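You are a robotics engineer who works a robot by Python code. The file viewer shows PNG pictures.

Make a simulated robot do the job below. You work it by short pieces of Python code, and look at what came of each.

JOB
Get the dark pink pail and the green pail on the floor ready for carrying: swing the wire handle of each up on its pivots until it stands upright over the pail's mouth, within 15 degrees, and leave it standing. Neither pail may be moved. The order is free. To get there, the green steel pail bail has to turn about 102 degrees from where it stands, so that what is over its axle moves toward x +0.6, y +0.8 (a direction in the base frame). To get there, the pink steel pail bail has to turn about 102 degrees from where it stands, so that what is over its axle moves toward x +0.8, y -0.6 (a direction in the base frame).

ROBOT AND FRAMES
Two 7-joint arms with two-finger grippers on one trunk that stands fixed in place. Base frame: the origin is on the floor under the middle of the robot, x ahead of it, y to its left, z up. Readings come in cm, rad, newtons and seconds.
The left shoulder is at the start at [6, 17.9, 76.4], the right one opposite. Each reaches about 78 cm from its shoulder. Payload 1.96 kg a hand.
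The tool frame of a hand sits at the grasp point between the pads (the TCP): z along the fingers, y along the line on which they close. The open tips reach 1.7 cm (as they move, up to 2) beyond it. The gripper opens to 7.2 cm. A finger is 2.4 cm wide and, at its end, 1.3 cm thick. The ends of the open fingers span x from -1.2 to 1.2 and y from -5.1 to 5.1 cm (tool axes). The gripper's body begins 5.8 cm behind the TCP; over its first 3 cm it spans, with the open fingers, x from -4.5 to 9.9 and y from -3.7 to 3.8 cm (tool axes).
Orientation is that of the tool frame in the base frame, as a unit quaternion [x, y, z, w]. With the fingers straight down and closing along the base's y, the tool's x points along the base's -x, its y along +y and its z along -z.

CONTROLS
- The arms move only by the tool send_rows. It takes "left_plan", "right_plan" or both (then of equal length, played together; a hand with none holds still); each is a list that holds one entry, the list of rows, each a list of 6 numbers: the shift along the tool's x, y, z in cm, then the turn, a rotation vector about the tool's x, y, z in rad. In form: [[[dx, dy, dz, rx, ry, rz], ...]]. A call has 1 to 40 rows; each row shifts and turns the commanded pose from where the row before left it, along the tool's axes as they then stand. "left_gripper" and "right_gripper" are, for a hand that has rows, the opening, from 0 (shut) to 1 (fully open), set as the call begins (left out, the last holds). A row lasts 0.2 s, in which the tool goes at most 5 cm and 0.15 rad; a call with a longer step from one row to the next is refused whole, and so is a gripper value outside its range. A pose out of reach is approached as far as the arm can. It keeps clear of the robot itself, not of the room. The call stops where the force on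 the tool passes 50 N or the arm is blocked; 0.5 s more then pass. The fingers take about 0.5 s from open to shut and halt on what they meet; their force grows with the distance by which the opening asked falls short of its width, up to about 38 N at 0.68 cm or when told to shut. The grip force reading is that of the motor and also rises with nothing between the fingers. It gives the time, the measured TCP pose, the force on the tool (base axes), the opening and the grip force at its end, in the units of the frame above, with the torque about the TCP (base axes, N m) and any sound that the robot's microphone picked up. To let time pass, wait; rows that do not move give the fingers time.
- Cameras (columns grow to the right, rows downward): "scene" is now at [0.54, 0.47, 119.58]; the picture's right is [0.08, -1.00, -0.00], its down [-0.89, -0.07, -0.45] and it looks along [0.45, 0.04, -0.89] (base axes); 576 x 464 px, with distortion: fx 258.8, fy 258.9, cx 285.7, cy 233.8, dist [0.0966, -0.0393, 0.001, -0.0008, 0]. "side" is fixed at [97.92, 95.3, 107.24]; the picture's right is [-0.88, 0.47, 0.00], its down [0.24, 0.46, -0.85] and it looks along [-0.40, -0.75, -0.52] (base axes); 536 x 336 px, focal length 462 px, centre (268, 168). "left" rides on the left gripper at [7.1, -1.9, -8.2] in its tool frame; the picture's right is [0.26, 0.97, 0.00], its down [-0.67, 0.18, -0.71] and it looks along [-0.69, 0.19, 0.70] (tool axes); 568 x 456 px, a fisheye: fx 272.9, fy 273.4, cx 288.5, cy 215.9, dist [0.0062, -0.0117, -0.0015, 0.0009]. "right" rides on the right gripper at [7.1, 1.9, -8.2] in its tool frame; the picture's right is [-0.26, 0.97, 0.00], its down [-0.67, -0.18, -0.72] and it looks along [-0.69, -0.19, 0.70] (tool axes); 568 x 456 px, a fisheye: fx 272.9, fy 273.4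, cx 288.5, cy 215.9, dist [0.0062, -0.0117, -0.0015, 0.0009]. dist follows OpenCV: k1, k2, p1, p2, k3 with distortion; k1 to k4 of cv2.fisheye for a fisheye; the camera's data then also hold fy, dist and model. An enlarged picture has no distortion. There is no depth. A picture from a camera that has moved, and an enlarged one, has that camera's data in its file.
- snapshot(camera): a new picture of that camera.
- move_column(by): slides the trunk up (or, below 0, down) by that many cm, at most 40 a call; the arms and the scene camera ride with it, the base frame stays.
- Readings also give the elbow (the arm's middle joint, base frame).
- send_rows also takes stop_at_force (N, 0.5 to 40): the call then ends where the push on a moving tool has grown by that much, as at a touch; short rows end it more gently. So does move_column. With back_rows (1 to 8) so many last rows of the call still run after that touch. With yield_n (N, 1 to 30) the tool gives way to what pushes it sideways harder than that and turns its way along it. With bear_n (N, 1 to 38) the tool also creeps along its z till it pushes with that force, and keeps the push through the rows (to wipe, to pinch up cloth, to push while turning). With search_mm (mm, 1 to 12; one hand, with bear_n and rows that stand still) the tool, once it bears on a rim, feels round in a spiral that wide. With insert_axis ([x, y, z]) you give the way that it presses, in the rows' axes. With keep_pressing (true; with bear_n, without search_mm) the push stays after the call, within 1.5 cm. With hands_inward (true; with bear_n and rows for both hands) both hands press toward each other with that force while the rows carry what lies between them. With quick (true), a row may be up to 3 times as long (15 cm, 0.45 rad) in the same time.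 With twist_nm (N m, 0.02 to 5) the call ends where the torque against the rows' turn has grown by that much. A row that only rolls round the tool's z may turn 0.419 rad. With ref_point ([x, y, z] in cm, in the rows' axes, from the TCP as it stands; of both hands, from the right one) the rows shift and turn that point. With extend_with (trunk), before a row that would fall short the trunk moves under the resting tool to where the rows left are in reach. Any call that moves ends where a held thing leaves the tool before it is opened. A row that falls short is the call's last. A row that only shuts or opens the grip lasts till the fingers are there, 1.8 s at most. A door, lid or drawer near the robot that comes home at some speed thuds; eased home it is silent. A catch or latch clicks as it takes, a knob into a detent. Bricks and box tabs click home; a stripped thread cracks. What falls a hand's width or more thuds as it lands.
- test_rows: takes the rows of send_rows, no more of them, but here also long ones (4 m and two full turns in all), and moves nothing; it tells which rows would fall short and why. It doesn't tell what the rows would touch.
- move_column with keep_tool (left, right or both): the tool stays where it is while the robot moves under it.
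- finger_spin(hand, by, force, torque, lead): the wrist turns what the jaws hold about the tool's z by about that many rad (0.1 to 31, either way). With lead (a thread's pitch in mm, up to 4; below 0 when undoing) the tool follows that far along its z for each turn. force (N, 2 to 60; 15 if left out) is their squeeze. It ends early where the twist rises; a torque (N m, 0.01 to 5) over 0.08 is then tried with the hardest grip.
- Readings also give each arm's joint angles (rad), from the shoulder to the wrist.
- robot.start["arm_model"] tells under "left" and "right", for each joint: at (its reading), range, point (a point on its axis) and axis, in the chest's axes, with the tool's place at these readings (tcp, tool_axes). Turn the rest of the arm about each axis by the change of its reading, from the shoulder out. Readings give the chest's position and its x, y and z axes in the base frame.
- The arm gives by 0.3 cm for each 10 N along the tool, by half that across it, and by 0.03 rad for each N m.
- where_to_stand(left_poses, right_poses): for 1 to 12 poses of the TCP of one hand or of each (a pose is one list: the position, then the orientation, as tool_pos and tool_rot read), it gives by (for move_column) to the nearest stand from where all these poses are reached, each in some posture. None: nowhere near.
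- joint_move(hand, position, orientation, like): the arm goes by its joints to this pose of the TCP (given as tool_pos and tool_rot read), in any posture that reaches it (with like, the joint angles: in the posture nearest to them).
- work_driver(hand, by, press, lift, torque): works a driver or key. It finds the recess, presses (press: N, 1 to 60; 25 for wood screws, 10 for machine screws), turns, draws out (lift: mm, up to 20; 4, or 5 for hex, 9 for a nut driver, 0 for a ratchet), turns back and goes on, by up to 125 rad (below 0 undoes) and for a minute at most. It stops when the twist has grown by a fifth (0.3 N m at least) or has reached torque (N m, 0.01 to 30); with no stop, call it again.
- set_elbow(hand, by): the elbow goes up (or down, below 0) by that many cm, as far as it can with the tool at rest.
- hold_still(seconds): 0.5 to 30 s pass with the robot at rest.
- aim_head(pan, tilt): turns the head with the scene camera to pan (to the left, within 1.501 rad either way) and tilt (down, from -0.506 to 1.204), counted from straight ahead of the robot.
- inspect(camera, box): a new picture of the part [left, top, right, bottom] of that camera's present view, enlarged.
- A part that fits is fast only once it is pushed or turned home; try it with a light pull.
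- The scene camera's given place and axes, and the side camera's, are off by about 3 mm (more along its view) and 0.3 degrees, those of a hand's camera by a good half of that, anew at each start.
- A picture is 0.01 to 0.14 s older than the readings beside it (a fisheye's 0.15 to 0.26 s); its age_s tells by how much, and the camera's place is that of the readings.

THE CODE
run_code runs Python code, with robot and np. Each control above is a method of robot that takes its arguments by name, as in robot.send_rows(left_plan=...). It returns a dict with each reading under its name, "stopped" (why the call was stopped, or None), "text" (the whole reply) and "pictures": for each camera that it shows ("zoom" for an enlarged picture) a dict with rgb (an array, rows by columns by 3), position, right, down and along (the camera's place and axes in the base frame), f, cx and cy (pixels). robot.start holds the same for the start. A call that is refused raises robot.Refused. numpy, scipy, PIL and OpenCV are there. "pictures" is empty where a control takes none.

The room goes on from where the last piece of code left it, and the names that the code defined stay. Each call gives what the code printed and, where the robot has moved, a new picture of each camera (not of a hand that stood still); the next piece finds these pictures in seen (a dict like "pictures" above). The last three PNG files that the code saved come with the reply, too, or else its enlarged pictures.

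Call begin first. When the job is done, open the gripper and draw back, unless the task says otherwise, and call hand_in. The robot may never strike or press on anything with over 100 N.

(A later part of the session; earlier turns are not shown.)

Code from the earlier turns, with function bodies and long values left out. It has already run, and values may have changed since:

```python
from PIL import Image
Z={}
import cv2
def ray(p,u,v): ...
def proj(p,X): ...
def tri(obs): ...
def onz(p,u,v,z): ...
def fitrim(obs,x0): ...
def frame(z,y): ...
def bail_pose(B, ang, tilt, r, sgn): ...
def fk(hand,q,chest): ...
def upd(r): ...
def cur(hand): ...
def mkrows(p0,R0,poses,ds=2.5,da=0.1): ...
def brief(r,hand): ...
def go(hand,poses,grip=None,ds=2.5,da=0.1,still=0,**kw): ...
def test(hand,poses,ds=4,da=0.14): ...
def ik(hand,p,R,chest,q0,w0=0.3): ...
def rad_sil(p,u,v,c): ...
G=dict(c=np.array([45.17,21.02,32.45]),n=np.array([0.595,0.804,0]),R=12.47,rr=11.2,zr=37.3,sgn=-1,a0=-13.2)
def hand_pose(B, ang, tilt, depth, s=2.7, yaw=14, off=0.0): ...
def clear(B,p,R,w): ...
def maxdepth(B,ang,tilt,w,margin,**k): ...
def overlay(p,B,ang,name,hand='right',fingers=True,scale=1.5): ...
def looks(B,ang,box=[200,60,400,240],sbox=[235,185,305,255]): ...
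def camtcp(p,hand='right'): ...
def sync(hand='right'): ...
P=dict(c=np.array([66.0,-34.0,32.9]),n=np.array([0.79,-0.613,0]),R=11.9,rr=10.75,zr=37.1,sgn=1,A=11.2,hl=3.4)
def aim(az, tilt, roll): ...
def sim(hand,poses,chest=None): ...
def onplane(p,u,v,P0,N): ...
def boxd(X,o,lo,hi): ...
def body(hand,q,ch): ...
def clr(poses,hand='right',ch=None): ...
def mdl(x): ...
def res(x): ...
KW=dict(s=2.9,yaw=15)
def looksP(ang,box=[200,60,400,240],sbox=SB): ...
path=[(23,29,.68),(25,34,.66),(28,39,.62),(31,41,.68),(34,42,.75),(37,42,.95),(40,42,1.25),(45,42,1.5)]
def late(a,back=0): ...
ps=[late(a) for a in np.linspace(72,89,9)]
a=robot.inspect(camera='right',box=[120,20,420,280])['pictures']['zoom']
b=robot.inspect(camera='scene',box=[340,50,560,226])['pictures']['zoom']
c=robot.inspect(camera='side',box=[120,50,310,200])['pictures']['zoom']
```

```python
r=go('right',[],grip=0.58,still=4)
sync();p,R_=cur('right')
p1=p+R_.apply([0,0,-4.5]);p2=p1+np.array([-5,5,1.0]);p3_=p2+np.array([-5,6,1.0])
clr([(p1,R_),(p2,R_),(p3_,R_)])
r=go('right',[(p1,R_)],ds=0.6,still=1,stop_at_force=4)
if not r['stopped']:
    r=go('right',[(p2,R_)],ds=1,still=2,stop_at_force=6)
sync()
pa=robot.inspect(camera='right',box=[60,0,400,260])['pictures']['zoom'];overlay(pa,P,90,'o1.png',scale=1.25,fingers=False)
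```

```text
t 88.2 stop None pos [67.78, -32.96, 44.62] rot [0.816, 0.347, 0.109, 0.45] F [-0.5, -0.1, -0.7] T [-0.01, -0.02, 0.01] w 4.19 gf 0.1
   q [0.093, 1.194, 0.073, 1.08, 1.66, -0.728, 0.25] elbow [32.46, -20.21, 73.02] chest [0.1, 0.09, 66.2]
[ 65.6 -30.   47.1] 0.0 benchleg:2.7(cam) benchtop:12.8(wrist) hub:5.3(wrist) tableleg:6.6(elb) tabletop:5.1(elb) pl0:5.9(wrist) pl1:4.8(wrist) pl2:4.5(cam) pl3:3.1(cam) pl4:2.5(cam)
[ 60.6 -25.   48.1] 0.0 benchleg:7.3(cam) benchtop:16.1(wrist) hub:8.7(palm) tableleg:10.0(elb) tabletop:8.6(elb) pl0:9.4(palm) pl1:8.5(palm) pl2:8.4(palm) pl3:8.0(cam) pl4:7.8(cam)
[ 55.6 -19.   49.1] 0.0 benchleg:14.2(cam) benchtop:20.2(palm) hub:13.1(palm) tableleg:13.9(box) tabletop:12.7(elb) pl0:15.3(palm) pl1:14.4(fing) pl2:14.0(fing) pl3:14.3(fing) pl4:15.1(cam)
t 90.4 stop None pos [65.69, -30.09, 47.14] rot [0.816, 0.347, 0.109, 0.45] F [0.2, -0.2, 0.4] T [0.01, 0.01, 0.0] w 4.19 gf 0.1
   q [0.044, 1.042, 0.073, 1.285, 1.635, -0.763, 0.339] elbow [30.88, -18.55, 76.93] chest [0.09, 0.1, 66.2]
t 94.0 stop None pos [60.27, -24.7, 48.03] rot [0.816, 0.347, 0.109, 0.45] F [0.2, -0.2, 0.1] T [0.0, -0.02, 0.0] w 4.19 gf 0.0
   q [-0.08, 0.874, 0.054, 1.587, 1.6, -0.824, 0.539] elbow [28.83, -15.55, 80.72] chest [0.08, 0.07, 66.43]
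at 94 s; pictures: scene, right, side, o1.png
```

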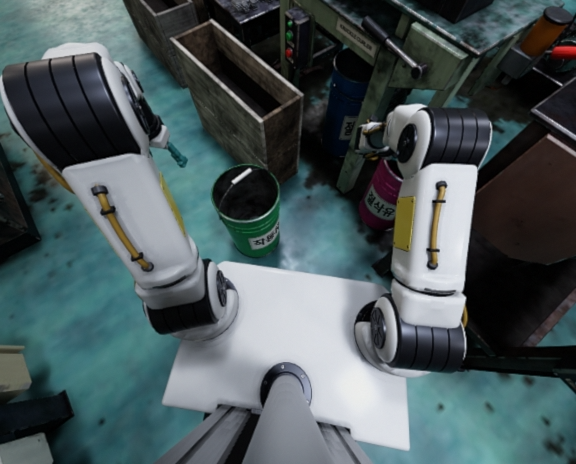

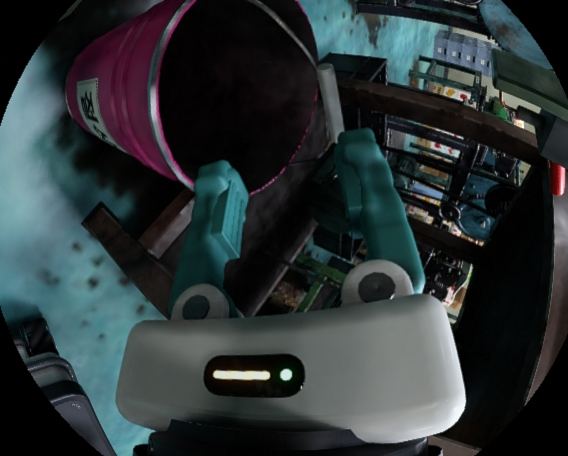

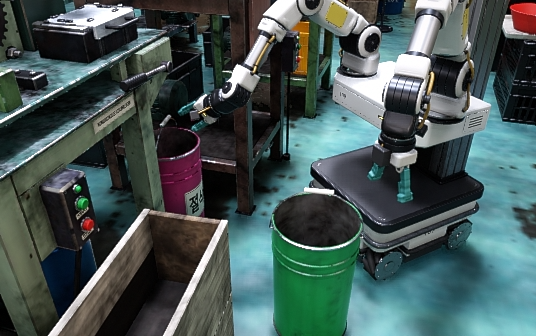

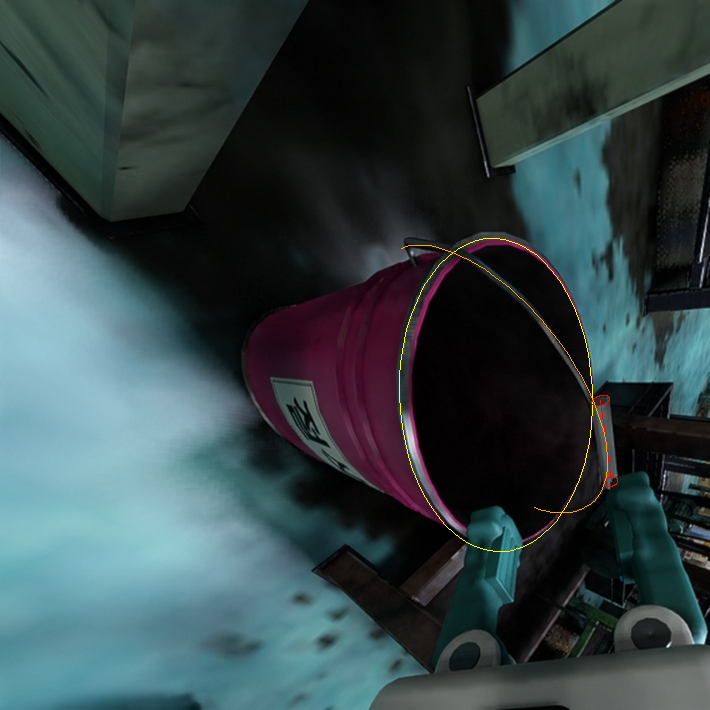

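```python
p,R_=cur('right')
ps=[(np.array([54.,-16,49]),R_),(np.array([47.,-5,52]),aim(-25,40,80))]
clr(ps);test('right',ps)
r=go('right',ps,ds=1.5,da=0.07,grip=1.0,still=1)
r=upd(robot.move_column(by=10));brief(r,'right')
r=upd(robot.hold_still(seconds=8));print(r['text'][-400:])
F={}
F['sideg']=robot.inspect(camera='side',box=[250,180,390,336])['pictures']['zoom']
F['sidep']=robot.inspect(camera='side',box=[120,115,240,225])['pictures']['zoom']
F['sc']=robot.snapshot(camera='scene')['pictures']['scene']
im=np.vstack([np.hstack([Z['sideg']['rgb'],F['sideg']['rgb']]),np.hstack([Z['sidep']['rgb'],F['sidep']['rgb']])]);Image.fromarray(im).save('cmp.png')
for k,box in (('sideg',(150,150,350,330)),('sidep',(215,200,340,290))):
    a=cv2.cvtColor(Z[k]['rgb'],cv2.COLOR_RGB2GRAY).astype(np.float32)[box[1]:box[3],box[0]:box[2]];b=cv2.cvtColor(F[k]['rgb'],cv2.COLOR_RGB2GRAY).astype(np.float32)[box[1]:box[3],box[0]:box[2]]
    print(k,'shift px',cv2.phaseCorrelate(a,b,cv2.createHanningWindow(a.shape[::-1],cv2.CV_32F)))
```

```text
[ 54. -16.  49.] 0.0 benchleg:16.1(fing) benchtop:22.6(palm) hub:15.7(palm) tableleg:15.7(box) tabletop:14.4(box) pl0:17.7(fing) pl1:16.7(fing) pl2:16.2(fing) pl3:16.3(fing) pl4:17.0(fing)
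[47. -5. 52.] 0.0 benchleg:25.7(fing) benchtop:30.9(box) hub:24.4(fing) tableleg:21.2(box) tabletop:19.7(box) pl0:27.2(fing) pl1:26.6(fing) pl2:26.2(fing) pl3:26.2(fing) pl4:26.5(fing)
7 every row is in reach
t 97.7 stop None pos [46.89, -5.21, 52.33] rot [0.72, 0.552, 0.195, 0.374] F [0.1, -0.1, -0.6] T [0.0, 0.02, -0.03] w 7.18 gf 0.0
   q [-0.333, 0.449, 0.279, 2.164, 1.499, -0.813, 0.649] elbow [19.63, -12.08, 89.19] chest [0.04, 0.09, 66.43]
t 99.5 stop None pos [47.04, -5.14, 62.18] rot [0.721, 0.551, 0.194, 0.374] F [0.7, 0.3, 0.7] T [-0.02, -0.05, 0.0] w 7.18 gf 0.1
   q [-0.344, 0.442, 0.267, 2.162, 1.513, -0.806, 0.641] elbow [19.38, -11.96, 98.91] chest [0.17, 0.08, 76.06]
0.05, 0.02, 0.04]
right_wrist_torque: [-0.01, 0.02, -0.02]
right_gripper_width: 7.18
right_grasp_force: 0.0
right_joint angles: [-0.344, 0.44, 0.267, 2.162, 1.513, -0.806, 0.639]
right_elbow: [19.38, -11.96, 98.91]
trunk travel left (down, up): [-30.9, 68.1]
chest position: [0.17, 0.08, 76.06]
chest axes: [[1.0, 0.0, -0.0016], [0.0, 1.0, -0.001], [0.0016, 0.001, 1.0]]
head pan, tilt: [0.15, 1.148]
sideg shift px ((-0.08375765510034228, -0.04669224352512913), 0.9043695453008016)
sidep shift px ((0.5097863900389967, 0.04316700378026184), 0.9982695357428657)
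at 107 s; pictures: scene, right, left, side, cmp.png
```

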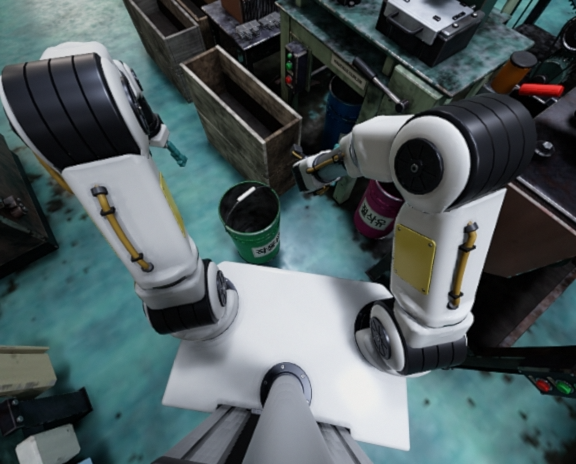

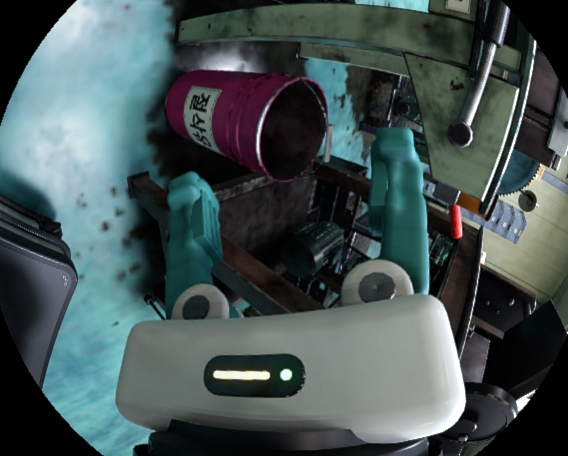

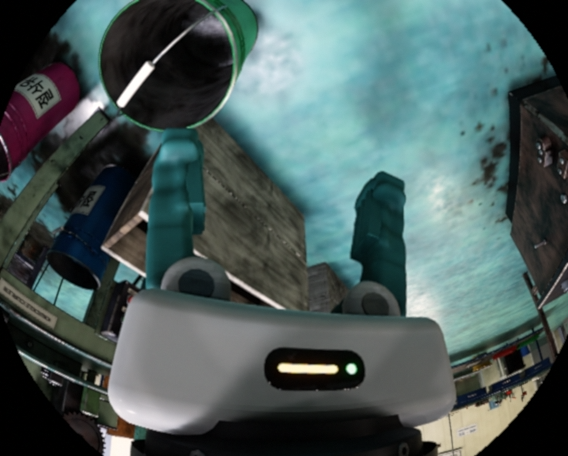

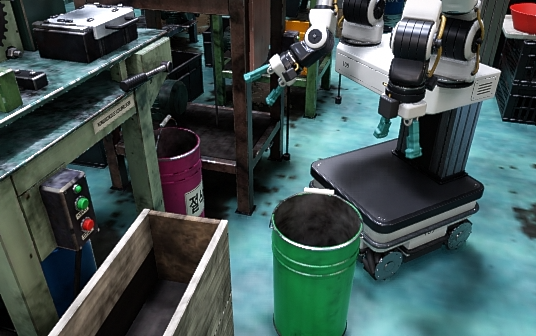

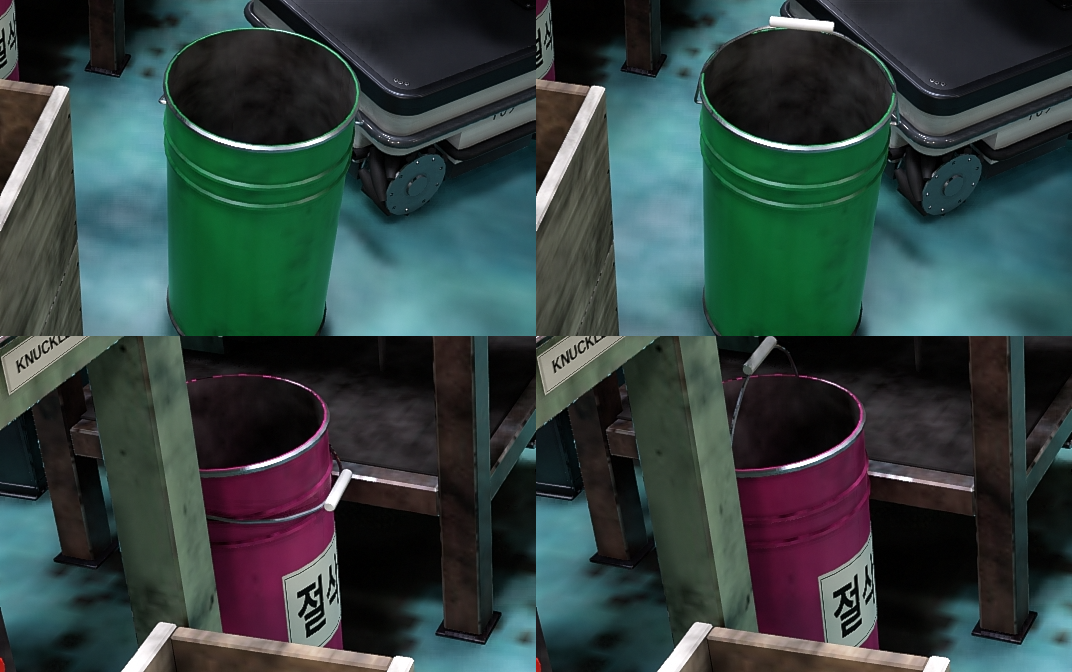

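```python
L=seen['left'];Rr=seen['right'];Sc=seen['scene']
gA=tri([(F['sideg'],296,27),(L,151,65),(Sc,238,200)]);gB=tri([(F['sideg'],234,21),(L,121,105),(Sc,253,187)])
pA=tri([(F['sidep'],213,33),(Rr,331,127)]);pB=tri([(F['sidep'],236,5),(Rr,327,160)])
for nm,B,a,b in (('green',G,gA,gB),('pink',P,pA,pB)):
    m=(a[0]+b[0])/2;d=m-B['c'];print(nm,m,a[1],b[1],'lean from upright deg',round(float(np.degrees(np.arctan2(d@B['n'],d[2]))),1))
```

```text
green [45.29 21.16 45.39] [0.03 0.17 0.18] [0.09 0.16 0.13] lean from upright deg 0.8
pink [ 65.74 -33.25  44.9 ] [0.03 0.03] [0.07 0.07] lean from upright deg -3.5
at 107 s; pictures: none, as the robot has not moved
```

Request:
hand_in()

```text
Handed in.
```

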